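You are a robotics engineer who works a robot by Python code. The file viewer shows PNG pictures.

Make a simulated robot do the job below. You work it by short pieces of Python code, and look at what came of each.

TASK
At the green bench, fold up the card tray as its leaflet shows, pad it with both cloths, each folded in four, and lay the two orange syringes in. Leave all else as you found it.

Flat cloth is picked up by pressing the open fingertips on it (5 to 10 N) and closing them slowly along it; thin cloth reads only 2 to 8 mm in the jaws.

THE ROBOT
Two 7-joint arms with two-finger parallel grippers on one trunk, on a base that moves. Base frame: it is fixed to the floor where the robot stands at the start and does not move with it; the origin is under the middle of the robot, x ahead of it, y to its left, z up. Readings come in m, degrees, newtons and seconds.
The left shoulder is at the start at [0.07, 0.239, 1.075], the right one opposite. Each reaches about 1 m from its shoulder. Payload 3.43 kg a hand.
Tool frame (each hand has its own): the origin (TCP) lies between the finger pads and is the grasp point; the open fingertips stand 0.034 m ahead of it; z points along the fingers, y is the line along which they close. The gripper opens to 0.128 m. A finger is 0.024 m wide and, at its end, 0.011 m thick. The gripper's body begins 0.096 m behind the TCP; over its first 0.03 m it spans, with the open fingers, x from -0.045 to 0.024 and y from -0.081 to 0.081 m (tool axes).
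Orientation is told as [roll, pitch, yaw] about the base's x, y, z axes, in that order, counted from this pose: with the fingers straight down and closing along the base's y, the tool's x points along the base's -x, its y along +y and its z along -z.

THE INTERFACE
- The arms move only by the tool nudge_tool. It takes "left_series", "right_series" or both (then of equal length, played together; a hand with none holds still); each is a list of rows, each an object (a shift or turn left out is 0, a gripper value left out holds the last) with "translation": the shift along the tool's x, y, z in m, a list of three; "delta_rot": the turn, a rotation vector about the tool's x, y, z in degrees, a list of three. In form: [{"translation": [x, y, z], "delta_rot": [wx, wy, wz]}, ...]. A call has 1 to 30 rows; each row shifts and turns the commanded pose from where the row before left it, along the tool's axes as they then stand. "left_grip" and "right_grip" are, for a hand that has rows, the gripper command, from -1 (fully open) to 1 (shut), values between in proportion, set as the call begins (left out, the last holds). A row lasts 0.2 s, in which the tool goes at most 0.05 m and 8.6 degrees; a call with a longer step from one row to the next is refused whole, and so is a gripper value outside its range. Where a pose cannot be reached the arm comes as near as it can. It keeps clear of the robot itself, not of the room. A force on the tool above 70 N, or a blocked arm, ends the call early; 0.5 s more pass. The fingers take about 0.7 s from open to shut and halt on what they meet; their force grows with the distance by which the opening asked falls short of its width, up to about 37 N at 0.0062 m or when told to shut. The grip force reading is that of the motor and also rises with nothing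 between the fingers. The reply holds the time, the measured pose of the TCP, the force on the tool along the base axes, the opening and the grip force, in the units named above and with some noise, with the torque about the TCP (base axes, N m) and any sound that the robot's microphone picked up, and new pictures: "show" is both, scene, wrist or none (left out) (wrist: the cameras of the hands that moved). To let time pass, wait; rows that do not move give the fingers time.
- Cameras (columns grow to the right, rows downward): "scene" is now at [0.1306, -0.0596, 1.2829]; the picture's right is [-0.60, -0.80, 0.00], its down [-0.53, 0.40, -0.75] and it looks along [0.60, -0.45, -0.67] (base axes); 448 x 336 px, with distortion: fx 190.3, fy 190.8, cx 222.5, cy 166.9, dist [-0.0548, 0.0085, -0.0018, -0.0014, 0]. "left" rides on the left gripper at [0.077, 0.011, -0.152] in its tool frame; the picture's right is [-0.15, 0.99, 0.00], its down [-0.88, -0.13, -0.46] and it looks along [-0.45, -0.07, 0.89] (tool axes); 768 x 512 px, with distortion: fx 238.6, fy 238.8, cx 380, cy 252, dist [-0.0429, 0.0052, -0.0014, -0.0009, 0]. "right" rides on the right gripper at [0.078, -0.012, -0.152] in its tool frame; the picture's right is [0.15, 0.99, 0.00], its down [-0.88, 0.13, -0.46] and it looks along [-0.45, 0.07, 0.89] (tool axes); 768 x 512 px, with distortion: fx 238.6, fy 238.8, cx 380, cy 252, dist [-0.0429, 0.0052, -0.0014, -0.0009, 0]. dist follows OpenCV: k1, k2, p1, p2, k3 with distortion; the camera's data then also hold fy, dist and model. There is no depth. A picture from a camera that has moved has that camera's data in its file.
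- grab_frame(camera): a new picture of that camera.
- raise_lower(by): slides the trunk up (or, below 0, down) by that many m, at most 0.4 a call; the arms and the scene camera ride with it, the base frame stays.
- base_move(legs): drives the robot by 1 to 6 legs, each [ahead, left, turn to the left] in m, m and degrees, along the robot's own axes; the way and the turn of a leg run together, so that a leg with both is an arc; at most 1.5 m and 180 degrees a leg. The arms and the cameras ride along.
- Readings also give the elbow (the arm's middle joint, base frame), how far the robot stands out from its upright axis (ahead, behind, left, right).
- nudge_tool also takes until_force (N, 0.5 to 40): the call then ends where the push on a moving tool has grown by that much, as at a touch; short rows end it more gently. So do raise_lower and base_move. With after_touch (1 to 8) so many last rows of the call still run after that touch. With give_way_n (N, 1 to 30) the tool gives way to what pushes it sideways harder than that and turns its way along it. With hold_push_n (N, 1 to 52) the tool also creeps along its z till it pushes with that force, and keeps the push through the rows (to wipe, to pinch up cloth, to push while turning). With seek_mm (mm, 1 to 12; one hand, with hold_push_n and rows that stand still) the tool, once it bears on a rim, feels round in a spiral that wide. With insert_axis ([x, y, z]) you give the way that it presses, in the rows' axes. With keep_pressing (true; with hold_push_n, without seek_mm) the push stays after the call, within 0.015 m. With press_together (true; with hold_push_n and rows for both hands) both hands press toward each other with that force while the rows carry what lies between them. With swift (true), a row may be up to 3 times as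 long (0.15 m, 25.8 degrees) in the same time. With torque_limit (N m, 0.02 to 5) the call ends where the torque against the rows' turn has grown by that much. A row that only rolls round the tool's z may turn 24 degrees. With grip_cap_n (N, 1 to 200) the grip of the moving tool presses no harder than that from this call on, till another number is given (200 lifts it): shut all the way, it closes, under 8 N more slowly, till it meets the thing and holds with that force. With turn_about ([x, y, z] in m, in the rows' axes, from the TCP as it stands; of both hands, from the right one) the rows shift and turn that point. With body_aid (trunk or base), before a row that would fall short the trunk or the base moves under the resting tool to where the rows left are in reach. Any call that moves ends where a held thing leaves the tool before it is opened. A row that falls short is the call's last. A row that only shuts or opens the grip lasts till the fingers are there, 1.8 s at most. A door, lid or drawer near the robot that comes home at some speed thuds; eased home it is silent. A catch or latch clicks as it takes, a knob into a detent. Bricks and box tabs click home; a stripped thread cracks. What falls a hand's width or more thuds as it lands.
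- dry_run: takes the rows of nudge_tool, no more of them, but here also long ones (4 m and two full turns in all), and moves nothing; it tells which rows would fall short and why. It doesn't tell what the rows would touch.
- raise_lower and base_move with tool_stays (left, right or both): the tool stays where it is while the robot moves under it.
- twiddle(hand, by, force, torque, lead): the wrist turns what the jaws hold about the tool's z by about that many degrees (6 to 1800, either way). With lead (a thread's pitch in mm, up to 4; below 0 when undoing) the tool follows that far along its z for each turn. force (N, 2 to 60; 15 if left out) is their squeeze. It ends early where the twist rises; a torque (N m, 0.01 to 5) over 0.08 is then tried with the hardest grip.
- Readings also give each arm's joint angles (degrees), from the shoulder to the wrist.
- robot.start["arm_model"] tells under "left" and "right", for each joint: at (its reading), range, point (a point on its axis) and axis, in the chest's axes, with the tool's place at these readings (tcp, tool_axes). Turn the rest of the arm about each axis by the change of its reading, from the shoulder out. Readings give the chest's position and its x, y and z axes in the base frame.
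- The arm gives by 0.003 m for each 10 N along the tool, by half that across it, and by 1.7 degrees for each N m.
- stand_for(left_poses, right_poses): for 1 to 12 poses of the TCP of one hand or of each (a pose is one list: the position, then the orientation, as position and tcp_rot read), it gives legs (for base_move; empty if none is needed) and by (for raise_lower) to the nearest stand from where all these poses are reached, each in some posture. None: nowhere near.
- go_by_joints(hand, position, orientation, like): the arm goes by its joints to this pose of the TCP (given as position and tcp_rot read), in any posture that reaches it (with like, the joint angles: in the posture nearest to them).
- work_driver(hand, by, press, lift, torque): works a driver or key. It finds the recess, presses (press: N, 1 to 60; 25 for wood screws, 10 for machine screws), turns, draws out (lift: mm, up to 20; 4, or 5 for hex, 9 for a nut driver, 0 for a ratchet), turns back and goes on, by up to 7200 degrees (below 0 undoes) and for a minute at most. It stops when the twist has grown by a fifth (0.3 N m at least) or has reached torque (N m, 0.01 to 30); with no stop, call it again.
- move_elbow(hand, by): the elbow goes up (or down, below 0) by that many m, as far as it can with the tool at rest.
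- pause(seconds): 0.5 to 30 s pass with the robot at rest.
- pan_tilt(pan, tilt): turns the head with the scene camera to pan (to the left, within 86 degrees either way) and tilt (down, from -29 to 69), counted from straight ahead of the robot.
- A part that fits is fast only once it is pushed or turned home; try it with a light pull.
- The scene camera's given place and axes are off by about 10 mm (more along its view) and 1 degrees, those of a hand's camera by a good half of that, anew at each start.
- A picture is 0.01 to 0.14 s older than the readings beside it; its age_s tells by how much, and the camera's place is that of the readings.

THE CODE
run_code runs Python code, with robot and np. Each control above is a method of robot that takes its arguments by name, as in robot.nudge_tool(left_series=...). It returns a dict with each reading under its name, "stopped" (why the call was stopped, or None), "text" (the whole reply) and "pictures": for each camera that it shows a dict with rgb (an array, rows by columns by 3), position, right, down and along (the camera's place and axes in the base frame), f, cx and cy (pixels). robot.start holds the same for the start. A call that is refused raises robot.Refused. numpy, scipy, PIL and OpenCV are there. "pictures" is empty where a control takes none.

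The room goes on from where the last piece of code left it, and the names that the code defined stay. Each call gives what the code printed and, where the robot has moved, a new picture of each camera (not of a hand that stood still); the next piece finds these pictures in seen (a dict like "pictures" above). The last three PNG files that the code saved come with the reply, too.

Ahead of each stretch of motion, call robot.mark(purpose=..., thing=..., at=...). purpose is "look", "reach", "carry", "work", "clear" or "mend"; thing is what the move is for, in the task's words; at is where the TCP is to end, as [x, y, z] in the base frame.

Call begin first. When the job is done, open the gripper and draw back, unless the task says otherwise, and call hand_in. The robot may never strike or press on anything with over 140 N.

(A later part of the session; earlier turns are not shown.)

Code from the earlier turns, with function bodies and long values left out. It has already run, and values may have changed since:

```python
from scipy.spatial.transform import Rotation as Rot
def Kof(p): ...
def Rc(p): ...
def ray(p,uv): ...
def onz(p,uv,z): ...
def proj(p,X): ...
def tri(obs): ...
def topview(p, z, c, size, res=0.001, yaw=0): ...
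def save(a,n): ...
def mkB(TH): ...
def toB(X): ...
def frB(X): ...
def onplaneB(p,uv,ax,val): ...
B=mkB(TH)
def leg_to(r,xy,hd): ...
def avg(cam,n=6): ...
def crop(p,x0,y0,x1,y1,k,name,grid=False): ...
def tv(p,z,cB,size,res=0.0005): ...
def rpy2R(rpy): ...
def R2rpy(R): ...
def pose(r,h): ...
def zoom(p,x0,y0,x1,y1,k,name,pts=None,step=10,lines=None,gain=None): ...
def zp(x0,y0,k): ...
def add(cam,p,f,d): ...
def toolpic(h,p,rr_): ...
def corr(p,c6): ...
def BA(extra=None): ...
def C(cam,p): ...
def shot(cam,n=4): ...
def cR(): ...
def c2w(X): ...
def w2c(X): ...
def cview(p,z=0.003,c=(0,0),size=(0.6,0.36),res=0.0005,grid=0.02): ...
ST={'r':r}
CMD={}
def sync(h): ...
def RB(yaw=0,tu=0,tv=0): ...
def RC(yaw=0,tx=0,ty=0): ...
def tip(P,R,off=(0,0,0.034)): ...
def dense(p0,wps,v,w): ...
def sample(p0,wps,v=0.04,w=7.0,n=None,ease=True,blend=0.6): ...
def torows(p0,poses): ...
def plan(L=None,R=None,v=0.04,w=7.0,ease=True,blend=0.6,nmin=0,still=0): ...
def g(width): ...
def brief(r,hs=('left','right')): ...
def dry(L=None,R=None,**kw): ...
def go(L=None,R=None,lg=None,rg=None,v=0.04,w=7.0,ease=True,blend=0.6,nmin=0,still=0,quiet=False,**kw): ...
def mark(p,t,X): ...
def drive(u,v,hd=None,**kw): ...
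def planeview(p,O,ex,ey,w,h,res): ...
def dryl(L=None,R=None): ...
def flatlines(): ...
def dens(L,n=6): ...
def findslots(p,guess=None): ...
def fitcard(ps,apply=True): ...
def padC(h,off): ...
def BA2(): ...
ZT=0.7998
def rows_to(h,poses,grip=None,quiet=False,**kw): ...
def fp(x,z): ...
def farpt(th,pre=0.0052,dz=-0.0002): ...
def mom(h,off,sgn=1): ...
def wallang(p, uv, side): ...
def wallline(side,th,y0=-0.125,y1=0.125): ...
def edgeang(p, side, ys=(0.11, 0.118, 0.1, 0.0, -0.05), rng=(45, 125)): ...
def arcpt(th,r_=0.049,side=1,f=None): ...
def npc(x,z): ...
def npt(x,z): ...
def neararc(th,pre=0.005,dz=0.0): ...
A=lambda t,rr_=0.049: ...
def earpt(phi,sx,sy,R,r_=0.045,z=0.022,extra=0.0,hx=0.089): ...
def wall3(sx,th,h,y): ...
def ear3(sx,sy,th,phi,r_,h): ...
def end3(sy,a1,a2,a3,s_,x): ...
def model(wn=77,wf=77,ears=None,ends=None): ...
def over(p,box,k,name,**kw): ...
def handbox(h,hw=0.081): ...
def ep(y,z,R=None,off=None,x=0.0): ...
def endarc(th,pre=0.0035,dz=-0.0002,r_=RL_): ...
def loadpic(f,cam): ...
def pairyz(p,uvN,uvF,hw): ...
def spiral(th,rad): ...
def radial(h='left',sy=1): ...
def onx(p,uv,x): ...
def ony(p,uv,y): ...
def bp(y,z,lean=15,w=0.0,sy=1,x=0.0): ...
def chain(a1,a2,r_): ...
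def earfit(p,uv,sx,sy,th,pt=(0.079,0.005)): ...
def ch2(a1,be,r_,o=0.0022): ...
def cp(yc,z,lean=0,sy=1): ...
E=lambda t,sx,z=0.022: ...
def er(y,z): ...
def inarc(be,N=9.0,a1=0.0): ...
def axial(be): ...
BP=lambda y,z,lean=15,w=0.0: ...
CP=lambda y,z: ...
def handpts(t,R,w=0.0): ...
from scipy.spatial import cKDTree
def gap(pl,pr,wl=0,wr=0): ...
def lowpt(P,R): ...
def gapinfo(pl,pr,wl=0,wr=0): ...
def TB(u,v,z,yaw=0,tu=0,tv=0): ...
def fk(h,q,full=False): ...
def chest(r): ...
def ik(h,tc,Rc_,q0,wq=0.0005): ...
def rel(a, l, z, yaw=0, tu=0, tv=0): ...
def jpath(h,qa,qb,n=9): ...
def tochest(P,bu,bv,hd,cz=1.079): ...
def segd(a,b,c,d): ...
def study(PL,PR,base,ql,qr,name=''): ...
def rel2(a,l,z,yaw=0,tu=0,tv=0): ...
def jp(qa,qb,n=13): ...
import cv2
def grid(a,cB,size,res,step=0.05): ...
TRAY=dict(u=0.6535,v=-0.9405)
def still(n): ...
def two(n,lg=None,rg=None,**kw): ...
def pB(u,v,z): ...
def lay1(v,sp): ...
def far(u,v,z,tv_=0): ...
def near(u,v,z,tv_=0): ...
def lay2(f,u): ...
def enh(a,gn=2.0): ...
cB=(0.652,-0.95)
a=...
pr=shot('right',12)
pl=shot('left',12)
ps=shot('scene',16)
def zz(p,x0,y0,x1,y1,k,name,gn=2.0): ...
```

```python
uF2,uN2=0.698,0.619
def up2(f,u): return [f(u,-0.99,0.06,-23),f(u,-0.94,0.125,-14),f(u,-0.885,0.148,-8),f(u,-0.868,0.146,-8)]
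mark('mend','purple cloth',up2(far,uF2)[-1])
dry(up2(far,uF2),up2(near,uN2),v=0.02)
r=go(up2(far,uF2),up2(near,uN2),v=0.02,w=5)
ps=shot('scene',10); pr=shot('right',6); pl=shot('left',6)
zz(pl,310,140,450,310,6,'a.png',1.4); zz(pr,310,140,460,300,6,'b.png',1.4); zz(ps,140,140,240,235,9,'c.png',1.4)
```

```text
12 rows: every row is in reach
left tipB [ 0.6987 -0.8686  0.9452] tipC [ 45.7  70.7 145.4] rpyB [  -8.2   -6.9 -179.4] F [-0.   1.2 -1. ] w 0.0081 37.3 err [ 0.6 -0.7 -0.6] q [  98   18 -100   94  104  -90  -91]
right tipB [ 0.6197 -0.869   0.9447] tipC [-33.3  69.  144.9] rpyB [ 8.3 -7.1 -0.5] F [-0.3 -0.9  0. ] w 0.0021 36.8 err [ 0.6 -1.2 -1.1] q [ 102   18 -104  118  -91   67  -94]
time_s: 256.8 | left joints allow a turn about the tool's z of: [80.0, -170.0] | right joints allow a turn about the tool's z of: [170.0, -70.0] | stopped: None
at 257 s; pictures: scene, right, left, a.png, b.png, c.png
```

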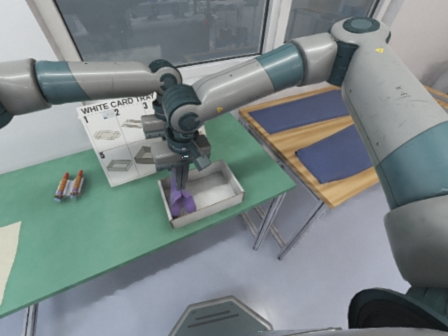

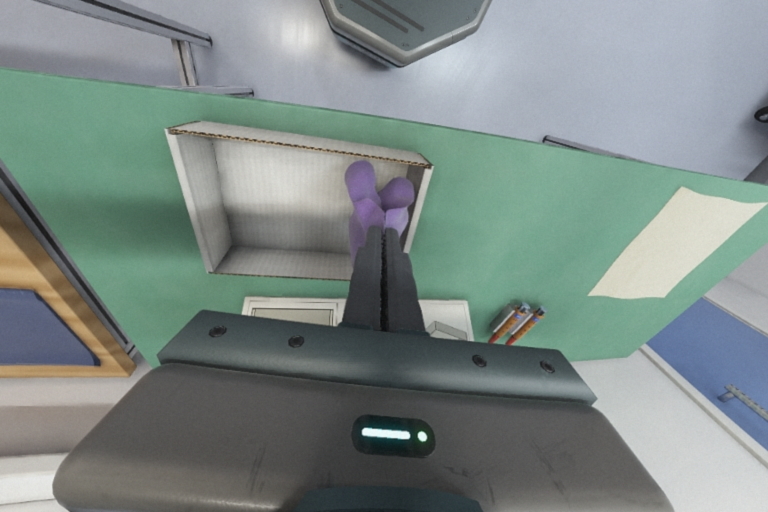

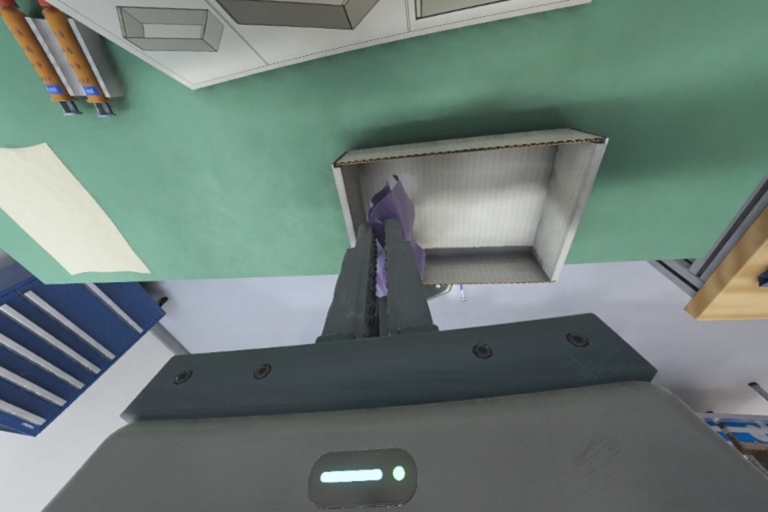

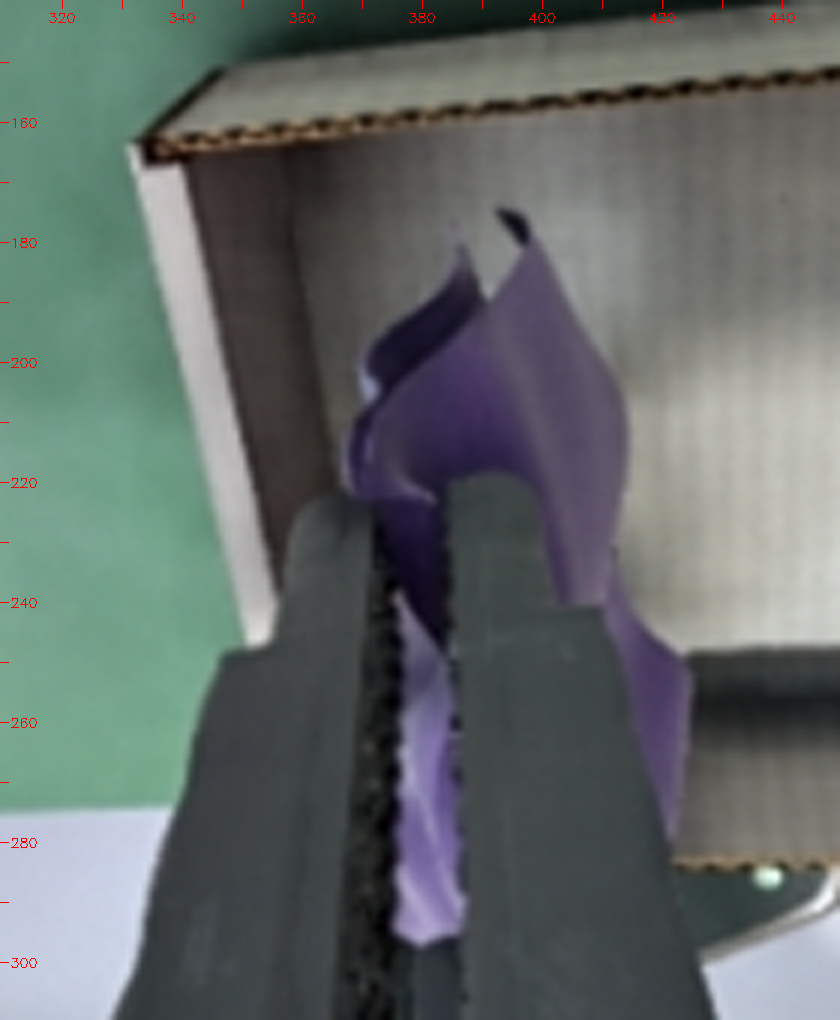

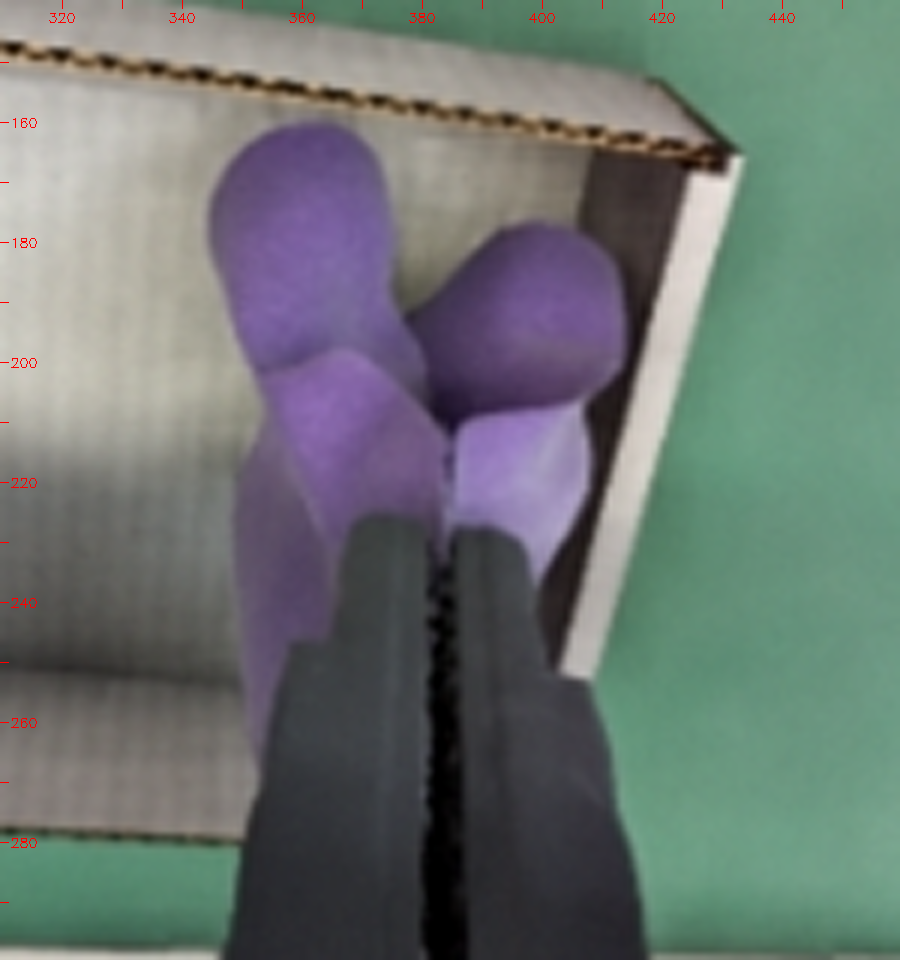

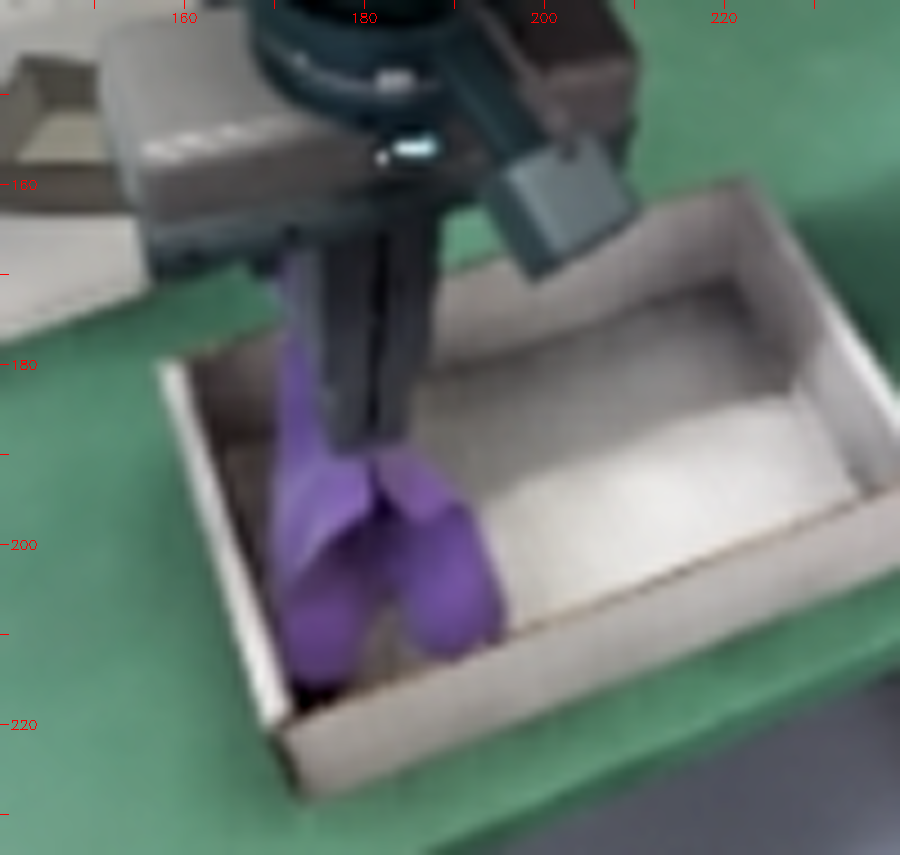

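```python
def T3(*obs):
    X=tri(list(obs)); e=X[1] if isinstance(X,tuple) else None; X=X[0] if isinstance(X,tuple) else X; return (toB(X)-[0,0,ZT]).round(4),e
print('right loop near end',T3((pr,(361,160)),(ps,(190,213))))
print('left loop near end',T3((pr,(400,176.5)),(ps,(175.5,215.5))))
for z in (0.02,0.03,0.04):
    print(z,'tips',[ (toB(onz(pl,q,ZT+z))[:2]).round(3) for q in [(393,174),(398,179),(386,180)]],'loops',[(toB(onz(pr,q,ZT+z))[:2]).round(3) for q in [(361,160),(344.5,176),(374,175),(400,176.5),(414,192),(379,192)]])
print(toB(pl['position'])-[0,0,ZT],toB(pr['position'])-[0,0,ZT],toB(ps['position'])-[0,0,ZT])
```

```text
right loop near end (array([ 0.5857, -0.8808,  0.0297]), [3.7, 1.3])
left loop near end (array([ 0.5997, -0.8323,  0.0267]), [1.5, 0.6])
0.02 tips [array([ 0.707, -0.87 ]), array([ 0.7  , -0.875]), array([ 0.701, -0.86 ])] loops [array([ 0.586, -0.884]), array([ 0.608, -0.902]), array([ 0.602, -0.866]), array([ 0.6  , -0.832]), array([ 0.619, -0.809]), array([ 0.624, -0.856])]
0.03 tips [array([ 0.71 , -0.871]), array([ 0.704, -0.876]), array([ 0.704, -0.862])] loops [array([ 0.584, -0.885]), array([ 0.605, -0.902]), array([ 0.599, -0.867]), array([ 0.597, -0.835]), array([ 0.615, -0.812]), array([ 0.62 , -0.858])]
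0.04 tips [array([ 0.713, -0.872]), array([ 0.707, -0.877]), array([ 0.707, -0.863])] loops [array([ 0.581, -0.885]), array([ 0.602, -0.903]), array([ 0.596, -0.868]), array([ 0.595, -0.837]), array([ 0.612, -0.815]), array([ 0.616, -0.859])]
[ 0.7942 -0.9034  0.3121] [ 0.5138 -0.9066  0.3205] [ 0.2727 -0.8321  0.6018]
at 257 s; pictures: none, as the robot has not moved
```

```python
ARC=[(-0.871,0.122,-11),(-0.895,0.119,-15),(-0.932,0.108,-19),(-0.967,0.087,-20),(-0.995,0.057,-19),(-1.011,0.033,-18),(-1.018,0.022,-17)]
dzf=[0.008,0.008,0.007,0.005,0.003,0.001,0]
Lp=[far(uF2+0.001,v,z-d,t) for (v,z,t),d in zip(ARC,dzf)]; Rp_=[near(uN2,v,z,t) for v,z,t in ARC]
mark('carry','purple cloth',Lp[-1])
dry(Lp,Rp_,v=0.014)
r=go(Lp,Rp_,v=0.014,w=5)
ps=shot('scene',10); pr=shot('right',6); pl=shot('left',6)
zz(pl,240,170,440,340,5,'a.png',1.5); zz(pr,330,170,520,330,5,'b.png',1.5); zz(ps,155,150,255,235,10,'c.png',1.5)
```

```text
17 rows: every row is in reach
left tipB [ 0.6994 -1.0188  0.8209] tipC [ 48.8 -79.5  21.1] rpyB [ -17.    -6.7 -178.9] F [ 0.4  1.2 -1.7] w 0.0078 36.9 err [ 0.3 -0.7 -0.9] q [  86  -11 -108   54  100  -92 -101]
right tipB [ 0.6199 -1.0189  0.8214] tipC [-30.7 -80.8  21.6] rpyB [17.2 -6.9 -1.3] F [-0.2 -0.7  1. ] w 0.0021 36.7 err [ 0.9 -0.9 -0.5] q [  89   41 -111  117 -100   53 -117]
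time_s: 261.7 | left joints allow a turn about the tool's z of: [70.0, -170.0] | right joints allow a turn about the tool's z of: [170.0, -50.0] | stopped: None
at 262 s; pictures: scene, right, left, a.png, b.png, c.png
```

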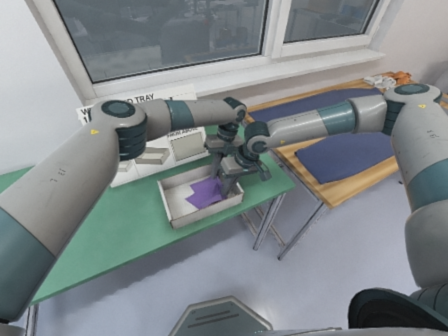

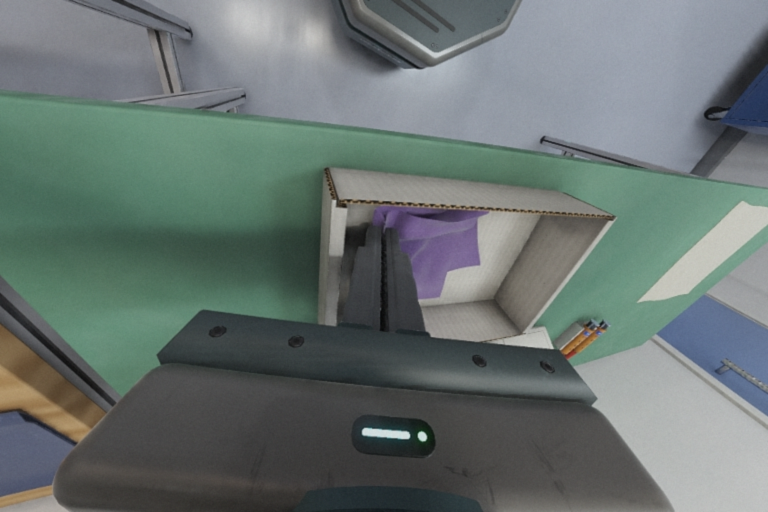

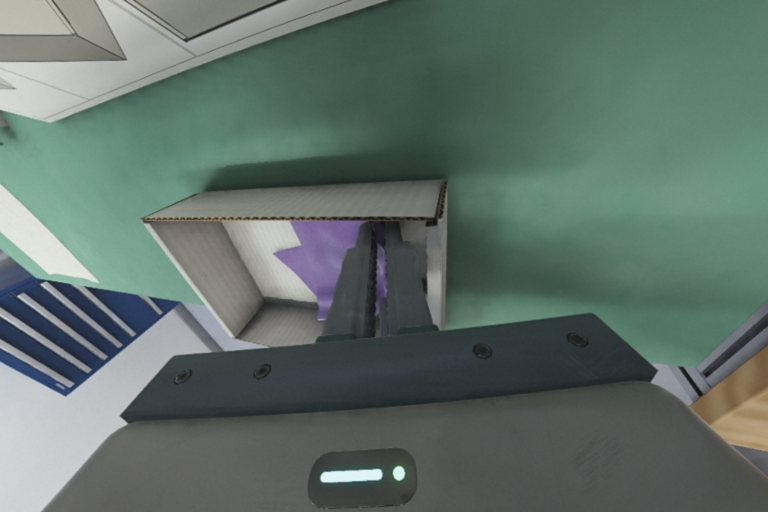

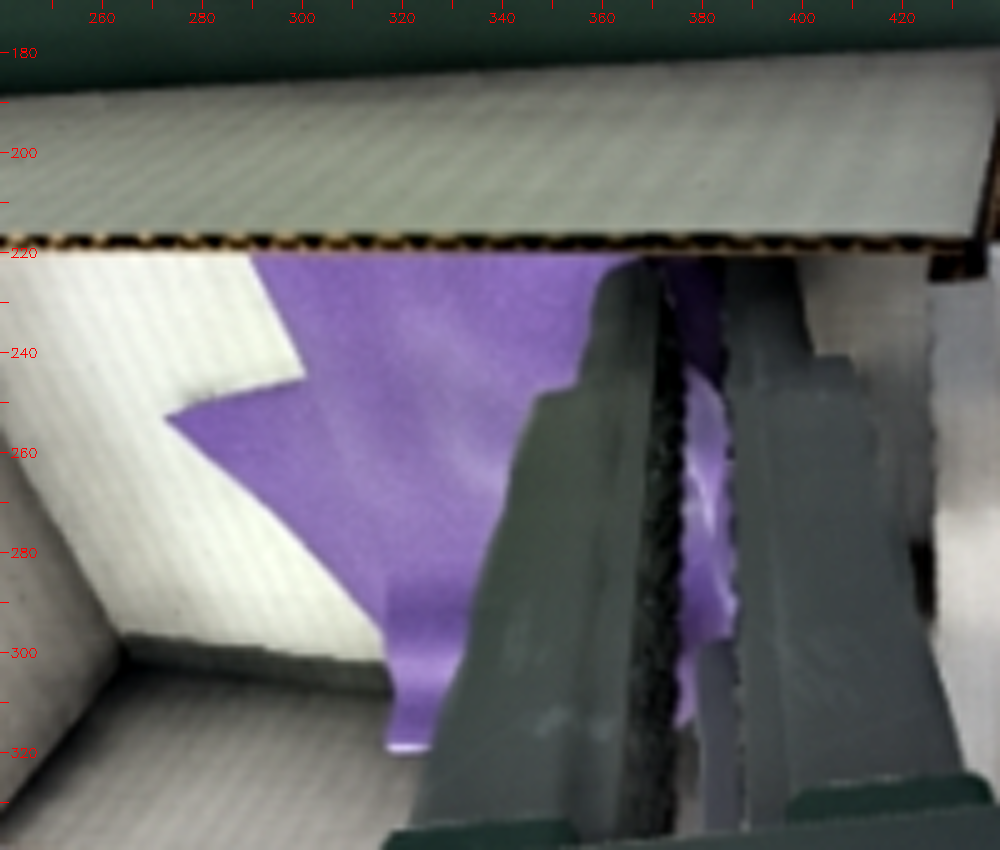

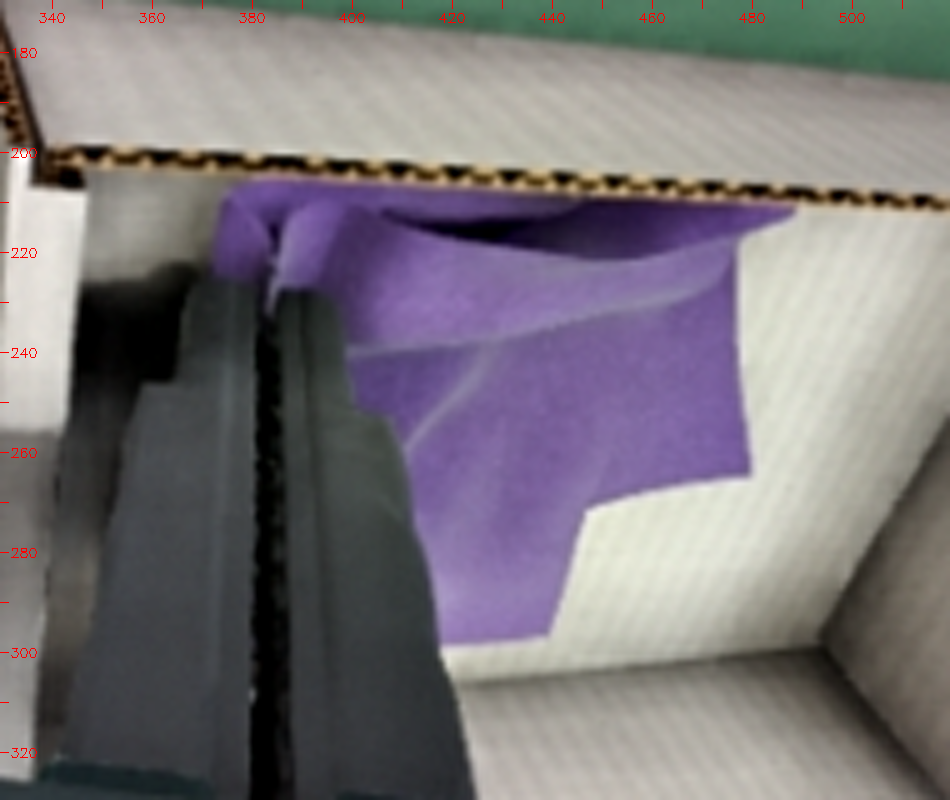

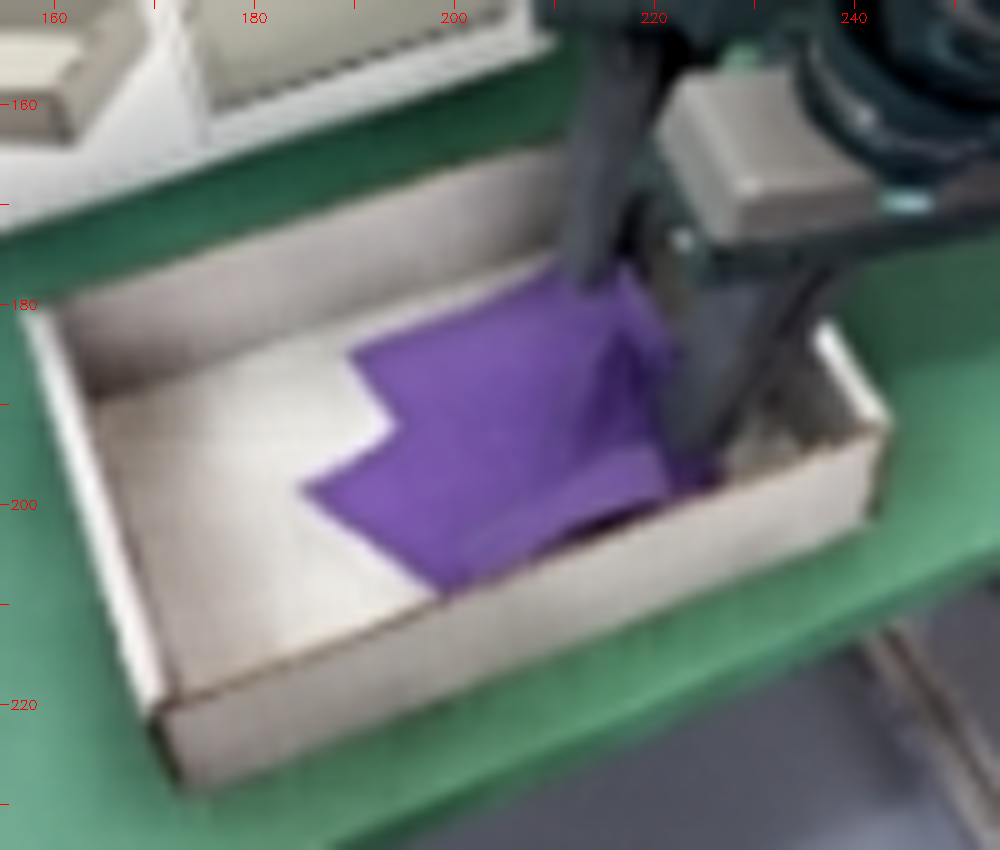

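```python
print('inner',T3((pr,(479.5,264.5)),(ps,(184.5,198.5)),(pl,(272.5,253))),'outer',T3((pr,(439.5,296.5)),(ps,(189.5,185))))
def pair(uN,v,zN,phi,tn,tf,t=0,d=0.079,deep=0.0):
    ph=np.radians(phi)
    F=np.array([uN+d*np.cos(ph)-deep*np.sin(ph),zN-d*np.sin(ph)-deep*np.cos(ph)])
    return TB(F[0],v,F[1],-180,tf,t),TB(uN,v,zN,0,tn,t)
W=[pair(0.619,-1.0,0.07,0,-7,7,-13),pair(0.619,-0.975,0.15,0,-7,7,-4),pair(0.619,-0.97,0.205,5,-3,12),pair(0.615,-0.97,0.26,46,25,48)]
Lp=[w[0] for w in W]; Rp_=[w[1] for w in W]
dry(Lp,Rp_,v=0.025)
P=plan(Lp,Rp_,v=0.025); print([float(round(gap(a,b,0.03,0.0),3)) for a,b in zip(P['left'],P['right'])])
def leafgap(P,w=0.03):
    X=np.array([toB(x) for x in handpts(P[0],P[1],w)]); h=X[:,2]-ZT; n=np.array([1,-0.57])/np.hypot(1,0.57)
    s=np.clip(((X[:,0]-0.838)*0.57+h)/(1+0.57**2),0,0.26); dv=np.maximum(0,np.maximum(X[:,1]+0.64,-1.06-X[:,1]))
    return np.sqrt((X[:,0]-0.838-0.57*s)**2+(h-s)**2+dv**2).min()
print([float(round(leafgap(a),3)) for a in P['left']])
r=ST['r']; base=(0.1358,-0.7835,-14.7,r['chest position'][2]); ql,qr=np.array(r['left_joint angles']),np.array(r['right_joint angles'])
for a,b in W: ql,qr=study(a,b,base,ql,qr,'t')
```

```text
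inner (array([ 0.665 , -0.8826,  0.0091]), [1.0, 0.3, 0.5]) outer (array([ 0.7173, -0.9194,  0.0059]), [0.6, 0.2])
14 rows: every row is in reach
[0.021, 0.02, 0.021, 0.021, 0.022, 0.023, 0.026, 0.028, 0.031, 0.031, 0.032, 0.035, 0.04, 0.044]
[0.106, 0.117, 0.128, 0.14, 0.153, 0.164, 0.171, 0.173, 0.162, 0.146, 0.129, 0.11, 0.093, 0.085]
t        L [  90   -4 -104   65  101  -91  -97] 0.0 R [  94   37 -110  119  -97   59 -111] 0.0 d [0.14  0.143 0.141] gap 0.02 elb z 0.4 0.43
t        L [ 96   7 -98  80 104 -88 -93] 0.0 R [ 104   29 -107  121  -90   69 -104] 0.0 d [0.142 0.144 0.143] gap 0.021 elb z 0.45 0.5
t        L [ 97   9 -94  79 110 -90 -96] 0.0 R [ 109   25 -104  116  -79   77 -107] 0.0 d [0.145 0.148 0.146] gap 0.024 elb z 0.46 0.54
t        L [  86    2  -86   48  129 -112 -111] 0.0 R [ 105   17  -99   89  -54  100 -124] 0.0 d [0.151 0.184 0.167] gap 0.044 elb z 0.38 0.52
at 262 s; pictures: scene
```

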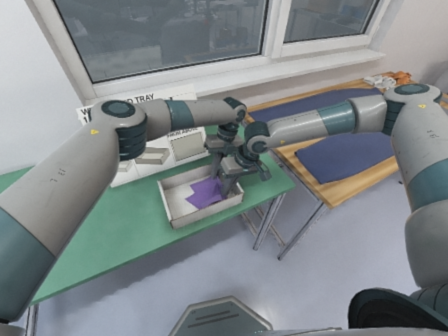

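```python
W=[pair(0.619,-1.0,0.07,0,-7,7,-13),pair(0.619,-0.965,0.15,0,-7,7,-4),pair(0.619,-0.95,0.205,5,-3,11),pair(0.615,-0.945,0.238,26,11,29,d=0.078),pair(0.608,-0.945,0.26,46,24,45,d=0.078)]
Lp=[w[0] for w in W]; Rp_=[w[1] for w in W]
P=plan(Lp,Rp_,v=0.022); tp=lambda p:p[0]+p[1][:,2]*0.034
print([float(round(np.linalg.norm(tp(a)-tp(b)),4)) for a,b in zip(P['left'],P['right'])])
mark('mend','purple cloth',Lp[-1])
r=go(Lp,Rp_,v=0.022,w=6)
ps=shot('scene',10); pr=shot('right',6); pl=shot('left',6)
zz(pl,260,60,500,310,4,'a.png',1.4); zz(pr,290,90,490,310,4,'b.png',1.4); zz(ps,160,110,270,220,9,'c.png',1.4)
```

```text
[0.0798, 0.0794, 0.0791, 0.0791, 0.0791, 0.0792, 0.0793, 0.0793, 0.0792, 0.0764, 0.0741, 0.0745, 0.0749, 0.0764, 0.078]
left tipB [ 0.6629 -0.9457  1.0035] tipC [ 11.1  -6.9 203.7] rpyB [  0.  -45.2 180. ] F [ 1.8  3.6 -1.2] w 0.0081 36.7 err [ 0.8 -0.7 -0.2] q [  89    8  -90   60  131 -106 -107]
right tipB [ 0.6084 -0.9457  1.0593] tipC [-43.3  -7.9 259.5] rpyB [ 0.2 24.   0.1] F [ 1.4 -0.  -1.8] w 0.0021 37.0 err [ 0.4 -0.8 -0.5] q [ 108   16 -100   92  -53   97 -121]
time_s: 266.0 | left joints allow a turn about the tool's z of: [70.0, -300.0] | right joints allow a turn about the tool's z of: [320.0, -60.0] | stopped: None
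at 266 s; pictures: scene, right, left, a.png, b.png, c.png
```

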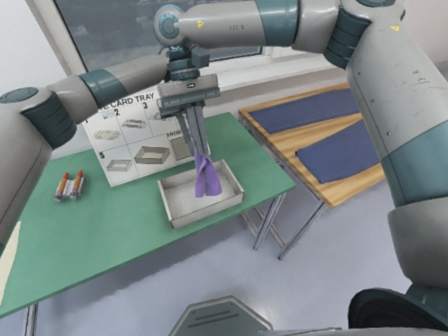

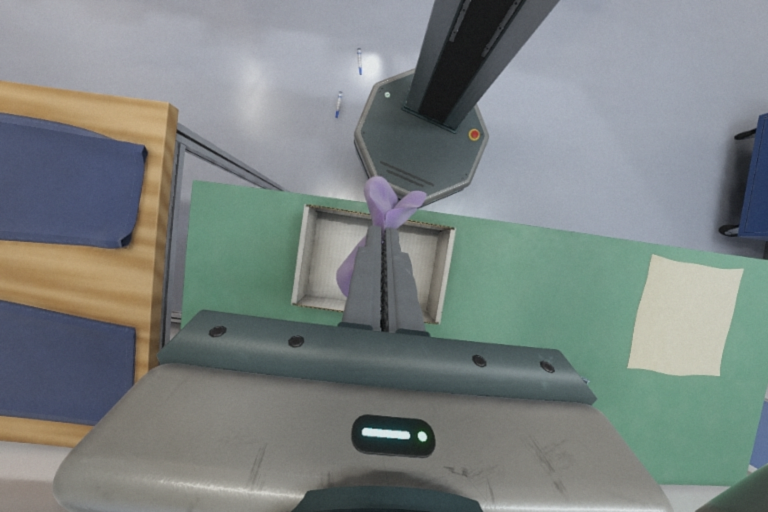

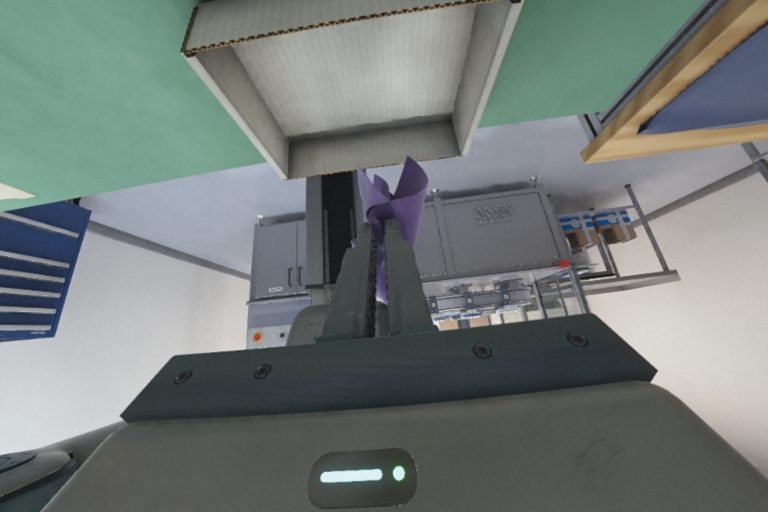

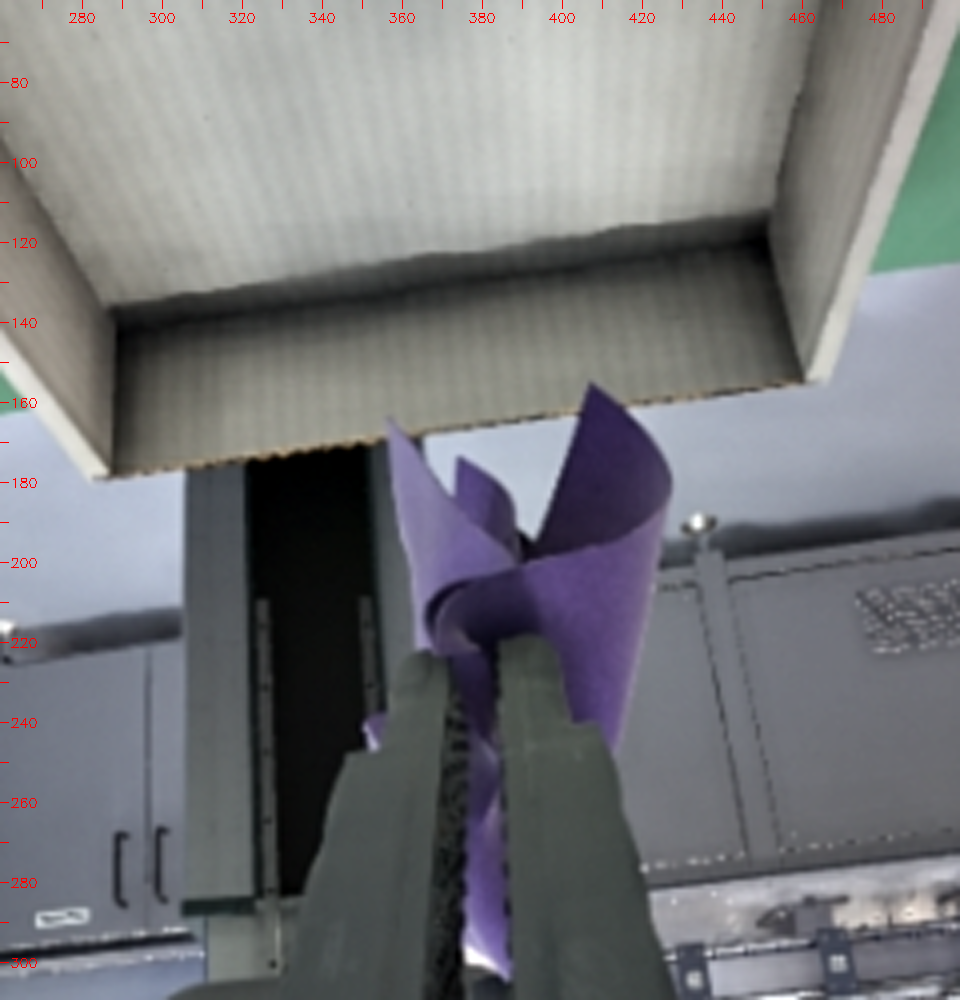

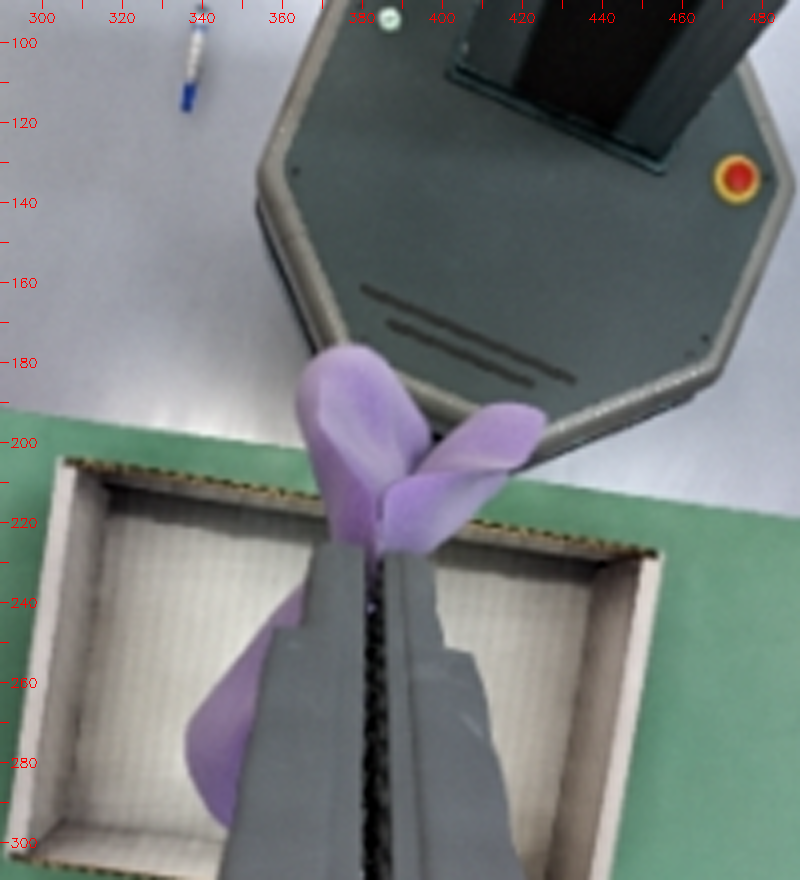

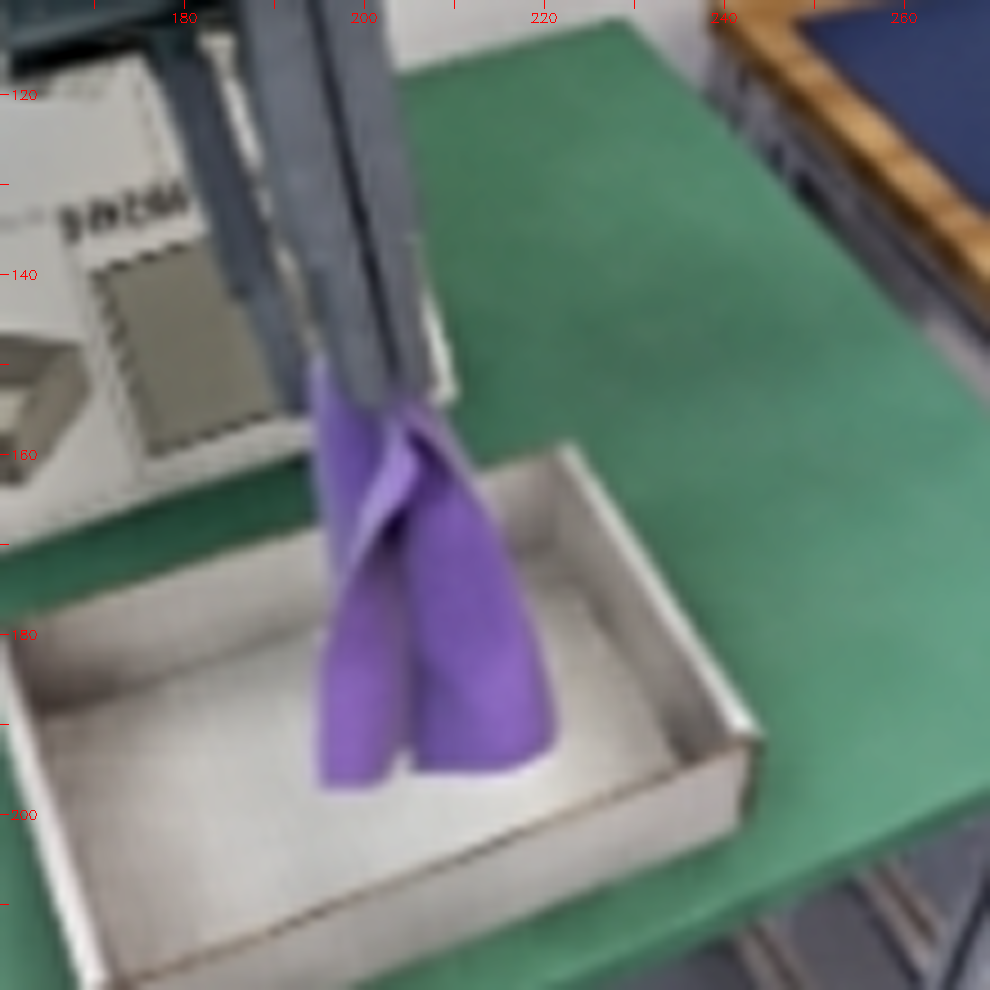

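```python
c0=toB(pl['position'])-[0,0,ZT]; print('cam',c0)
Cc=np.array([0.595,-0.945,0.272])
for nm,q in [('outerL',(357,164)),('inner',(373.5,173.5)),('outerR',(407,155.5)),('notch',(391,196))]:
    d=ray(pl,q); d=d[1] if isinstance(d,tuple) else d; d=B.T@d; d/=np.linalg.norm(d)
    out=[]
    for rad in (0.16,0.175):
        b=d@(c0-Cc); disc=b*b-((c0-Cc)@(c0-Cc)-rad**2)
        out.append([(c0+d*(-b+s*np.sqrt(disc))).round(3) for s in(-1,1)] if disc>0 else None)
    print(nm,d.round(3),out)
print('loops',T3((pr,(377,176)),(ps,(213,195))),T3((pr,(417,190.5)),(ps,(198,197))))
```

```text
cam [ 0.8434 -0.9559  0.2775]
outerL [-0.778  0.108 -0.619] [[array([ 0.731, -0.94 ,  0.188]), array([ 0.648, -0.929,  0.122])], [array([ 0.759, -0.944,  0.21 ]), array([ 0.621, -0.925,  0.1  ])]]
inner [-0.808  0.049 -0.587] [[array([ 0.738, -0.95 ,  0.201]), array([ 0.618, -0.942,  0.114])], [array([ 0.761, -0.951,  0.218]), array([ 0.595, -0.941,  0.097])]]
outerR [-0.777 -0.09  -0.624] [[array([ 0.726, -0.97 ,  0.183]), array([ 0.658, -0.977,  0.128])], [array([ 0.756, -0.966,  0.208]), array([ 0.627, -0.981,  0.104])]]
notch [-0.862 -0.009 -0.507] [[array([ 0.746, -0.957,  0.22 ]), array([ 0.567, -0.959,  0.115])], [array([ 0.765, -0.957,  0.231]), array([ 0.548, -0.959,  0.104])]]
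loops (array([ 0.5342, -0.9483,  0.1683]), [6.5, 3.0]) (array([ 0.5437, -0.9028,  0.1727]), [1.6, 0.7])
at 266 s; pictures: none, as the robot has not moved
```

```python
def pair3(N,az,dip,tn,tf,t=0,d=0.078):
    a,dp=np.radians([az,dip]); s=np.array([np.cos(dp)*np.cos(a),np.cos(dp)*np.sin(a),-np.sin(dp)]); N=np.array(N,float); F=N+d*s
    Z=B@Rot.from_euler('z',az,degrees=True).as_matrix()@B.T
    return tip(frB(F+[0,0,ZT]),Z@RB(-180,tf,t)),tip(frB(N+[0,0,ZT]),Z@RB(0,tn,t))
def wallpts():
    o=[]; ca=np.radians(-0.8); Rz=np.array([[np.cos(ca),-np.sin(ca)],[np.sin(ca),np.cos(ca)]])
    for z in np.arange(0.005,0.0651,0.005):
        for y in np.arange(-0.1205,0.121,0.002):
            for x in(-0.0835,0.0835): o.append(list(Rz@[x,y]+[TRAY['u'],TRAY['v']])+[z+ZT])
        for x in np.arange(-0.0835,0.084,0.002):
            for y in(-0.1205,0.1205): o.append(list(Rz@[x,y]+[TRAY['u'],TRAY['v']])+[z+ZT])
    return cKDTree(np.array([frB(p) for p in o]))
WT=wallpts()
def fingerpts(P,w):
    o=[]
    for s in np.arange(0,0.125,0.003):
        th=0.0105 if s<0.045 else 0.016
        for x in(-0.012,0,0.012):
            for y in(-(w/2+th),-w/2,w/2,w/2+th): o.append([x,y,0.034-s])
    return P[0]+np.array(o)@P[1].T
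def wallgap(P,w): return float(round(WT.query(np.vstack([fingerpts(P,w),handpts(P[0],P[1],w)]))[0].min(),4))
phi,psi=38.,21.
a_=np.array([np.cos(np.radians(psi)),-np.sin(np.radians(psi)),0]); d_=np.array([-np.sin(np.radians(psi)),-np.cos(np.radians(psi)),0])
K0=np.array([0.679,-0.843,0])
def layw(x,z,t,daz=0,du=0):
    be=np.arctan2(x,max(z-0.022,1e-4)); s=a_*np.cos(np.radians(phi))-np.sin(np.radians(phi))*(np.array([0,0,1])*np.cos(be)+d_*np.sin(be))
    az=np.degrees(np.arctan2(s[1],s[0])); dip=np.degrees(np.arcsin(-s[2]))
    return pair3(K0+d_*x+[du,0,z],az+daz,dip,-7+dip*0.47,7+dip*0.55,t)
W1=[pair3([0.655,-0.875,0.243],-16,41,15,33,0),layw(0,0.185,-2)]
W2=[layw(0.02,0.156,-6),layw(0.07,0.125,-12,0,-0.002),layw(0.12,0.086,-16,0,-0.002),layw(0.16,0.049,-17,-2),layw(0.187,0.022,-17,-7,0.003)]
for W in (W1,W1+W2):
    Lp=[w[0] for w in W]; Rp_=[w[1] for w in W]; dryl(Lp,Rp_)
P=plan(Lp,Rp_,v=0.016)
for a,b in zip(P['left'],P['right']):
    print((toB(tp(a))-[0,0,ZT]).round(3),(toB(tp(b))-[0,0,ZT]).round(3),'d',round(np.linalg.norm(tp(a)-tp(b)),4),'gap',round(gap(a,b,0.008,0.002),3),'wall',wallgap(a,0.008),wallgap(b,0.002),'leaf',round(leafgap(a,0.008),3))
print(wallgap(Lp[-1],0.022),wallgap(Rp_[-1],0.022))
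```

```text
every row is in reach
every row is in reach
[ 0.667 -0.94   0.203] [ 0.613 -0.938  0.258] d 0.0777 gap 0.037 wall 0.1432 0.196 leaf 0.099
[ 0.676 -0.93   0.2  ] [ 0.622 -0.925  0.255] d 0.0773 gap 0.035 wall 0.1372 0.1956 leaf 0.096
[ 0.685 -0.919  0.198] [ 0.631 -0.911  0.252] d 0.077 gap 0.033 wall 0.1319 0.1957 leaf 0.094
[ 0.695 -0.909  0.196] [ 0.64  -0.897  0.248] d 0.077 gap 0.032 wall 0.1272 0.1922 leaf 0.092
[ 0.704 -0.899  0.194] [ 0.649 -0.884  0.245] d 0.0771 gap 0.03 wall 0.1234 0.1853 leaf 0.092
[ 0.712 -0.891  0.188] [ 0.657 -0.873  0.238] d 0.0766 gap 0.029 wall 0.1175 0.1759 leaf 0.09
[ 0.718 -0.885  0.179] [ 0.662 -0.865  0.225] d 0.0751 gap 0.027 wall 0.1075 0.162 leaf 0.085
[ 0.722 -0.88   0.168] [ 0.668 -0.858  0.212] d 0.0738 gap 0.026 wall 0.0966 0.1478 leaf 0.079
[ 0.727 -0.874  0.157] [ 0.673 -0.851  0.199] d 0.0727 gap 0.024 wall 0.0856 0.1338 leaf 0.073
[ 0.732 -0.869  0.146] [ 0.677 -0.846  0.186] d 0.0719 gap 0.023 wall 0.0747 0.1204 leaf 0.067
[ 0.735 -0.867  0.135] [ 0.676 -0.851  0.173] d 0.0723 gap 0.021 wall 0.0637 0.1091 leaf 0.062
[ 0.734 -0.871  0.124] [ 0.673 -0.859  0.161] d 0.0726 gap 0.021 wall 0.0522 0.0994 leaf 0.058
[ 0.732 -0.876  0.113] [ 0.669 -0.869  0.151] d 0.0745 gap 0.022 wall 0.0409 0.0942 leaf 0.055
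[ 0.729 -0.883  0.104] [ 0.664 -0.881  0.143] d 0.0764 gap 0.023 wall 0.0316 0.093 leaf 0.055
[ 0.725 -0.892  0.096] [ 0.659 -0.893  0.135] d 0.077 gap 0.024 wall 0.0241 0.0938 leaf 0.058
[ 0.721 -0.901  0.089] [ 0.653 -0.905  0.127] d 0.0777 gap 0.024 wall 0.0174 0.0926 leaf 0.058
[ 0.717 -0.91   0.082] [ 0.649 -0.916  0.118] d 0.0775 gap 0.024 wall 0.0127 0.0854 leaf 0.059
[ 0.713 -0.92   0.075] [ 0.645 -0.927  0.109] d 0.0769 gap 0.022 wall 0.0117 0.0768 leaf 0.062
[ 0.71  -0.929  0.069] [ 0.64  -0.939  0.1  ] d 0.0764 gap 0.021 wall 0.0119 0.0684 leaf 0.066
[ 0.706 -0.939  0.062] [ 0.636 -0.95   0.091] d 0.0763 gap 0.019 wall 0.0126 0.0596 leaf 0.07
[ 0.703 -0.949  0.056] [ 0.632 -0.96   0.081] d 0.0761 gap 0.018 wall 0.0134 0.0517 leaf 0.074
[ 0.701 -0.959  0.05 ] [ 0.629 -0.971  0.07 ] d 0.0757 gap 0.017 wall 0.0146 0.0455 leaf 0.078
[ 0.698 -0.969  0.044] [ 0.625 -0.981  0.06 ] d 0.0756 gap 0.017 wall 0.016 0.0414 leaf 0.082
[ 0.696 -0.979  0.037] [ 0.622 -0.992  0.049] d 0.076 gap 0.016 wall 0.0161 0.0381 leaf 0.085
[ 0.694 -0.989  0.031] [ 0.619 -1.002  0.039] d 0.0767 gap 0.017 wall 0.0172 0.0283 leaf 0.088
[ 0.693 -0.999  0.025] [ 0.616 -1.012  0.028] d 0.0775 gap 0.018 wall 0.0189 0.015 leaf 0.091
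[ 0.692 -1.004  0.022] [ 0.615 -1.018  0.022] d 0.078 gap 0.019 wall 0.0199 0.0085 leaf 0.092
0.0153 0.001
at 266 s; pictures: scene
```

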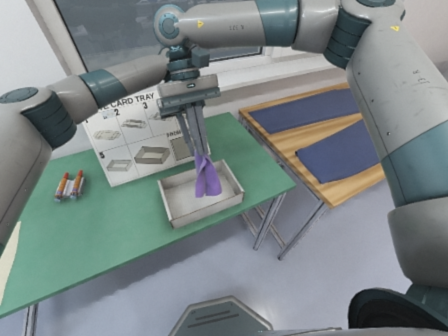

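```python
from scipy.interpolate import PchipInterpolator
def parw(x,z,t,daz=0,du=0):
    be=np.arctan2(x,max(z-0.022,1e-4)); s=a_*np.cos(np.radians(phi))-np.sin(np.radians(phi))*(np.array([0,0,1])*np.cos(be)+d_*np.sin(be))
    az=np.degrees(np.arctan2(s[1],s[0])); dip=np.degrees(np.arcsin(-s[2]))
    return list(K0+d_*x+[du,0,z])+[az+daz,dip,-7+dip*0.47,7+dip*0.58,t]
PAR=[0.608,-0.945,0.26,0,46,24,45,0]
def pairpath(pars,step=0.016,d=0.078):
    A=np.array(pars,float); s=np.r_[0,np.cumsum(np.maximum(np.linalg.norm(np.diff(A[:,:3],axis=0),axis=1),np.abs(np.diff(A[:,3:],axis=0)).max(1)*step/5))]
    n=int(np.ceil(s[-1]/step))+2; w=np.ones(n); w[0]=w[-1]=0.4; w[1]=w[-2]=0.8; k=np.cumsum(w)/w.sum()*s[-1]
    Q=PchipInterpolator(s,A)(k); W=[pair3(q[:3],*q[3:],d=d) for q in Q]; return [w[0] for w in W],[w[1] for w in W]
def rows2(Lp,Rp_,lg=None,rg=None,**kw):
    a={'left_series':torows(CMD['left'],Lp),'right_series':torows(CMD['right'],Rp_)}
    if lg is not None: a['left_grip']=g(lg)
    if rg is not None: a['right_grip']=g(rg)
    r=robot.nudge_tool(**a,**kw); ST['r']=r; CMD['left']=Lp[-1]; CMD['right']=Rp_[-1]; brief(r,('left','right'))
    if r['stopped']: sync('left'); sync('right')
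    return r
P1=parw(0,0.188,-2)
Lp,Rp_=pairpath([PAR,[0.655,-0.878,0.245,-15,41,16,35,0],P1],0.018)
print(len(Lp),min(gap(a,b,0.008,0.002) for a,b in zip(Lp,Rp_)),min(leafgap(a) for a in Lp))
mark('carry','purple cloth',pair3(parw(0.184,0.022,-16,-7,0.003)[:3],*parw(0.184,0.022,-16,-7,0.003)[3:])[0])
r=rows2(Lp,Rp_)
ps=shot('scene',10); pr=shot('right',6); pl=shot('left',6)
zz(pl,280,90,480,310,4,'a.png',1.4); zz(pr,290,110,490,320,4,'b.png',1.4); zz(ps,125,125,235,235,9,'c.png',1.4)
```

```text
11 0.030331809621050247 0.060183875251737746
left tipB [ 0.7368 -0.8649  0.9395] tipC [ 83.7  75.  139.7] rpyB [ -2.3 -29.1 159.7] F [ 0.7  3.8 -1.9] w 0.0078 36.3 err [ 0.4  0.1 -0.3] q [  94   11 -103   64  118 -102 -134]
right tipB [ 0.6792 -0.8434  0.9874] tipC [ 25.9  95.6 187.6] rpyB [  2.1  10.7 -20.8] F [ 0.4 -0.3 -0.5] w 0.0021 36.9 err [ 0.1 -0.4 -0.4] q [ 105    7 -104   88  -63   77  -98]
time_s: 268.9 | left joints allow a turn about the tool's z of: [40.0, -210.0] | right joints allow a turn about the tool's z of: [80.0, -80.0] | stopped: None
at 269 s; pictures: scene, right, left, a.png, b.png, c.png
```

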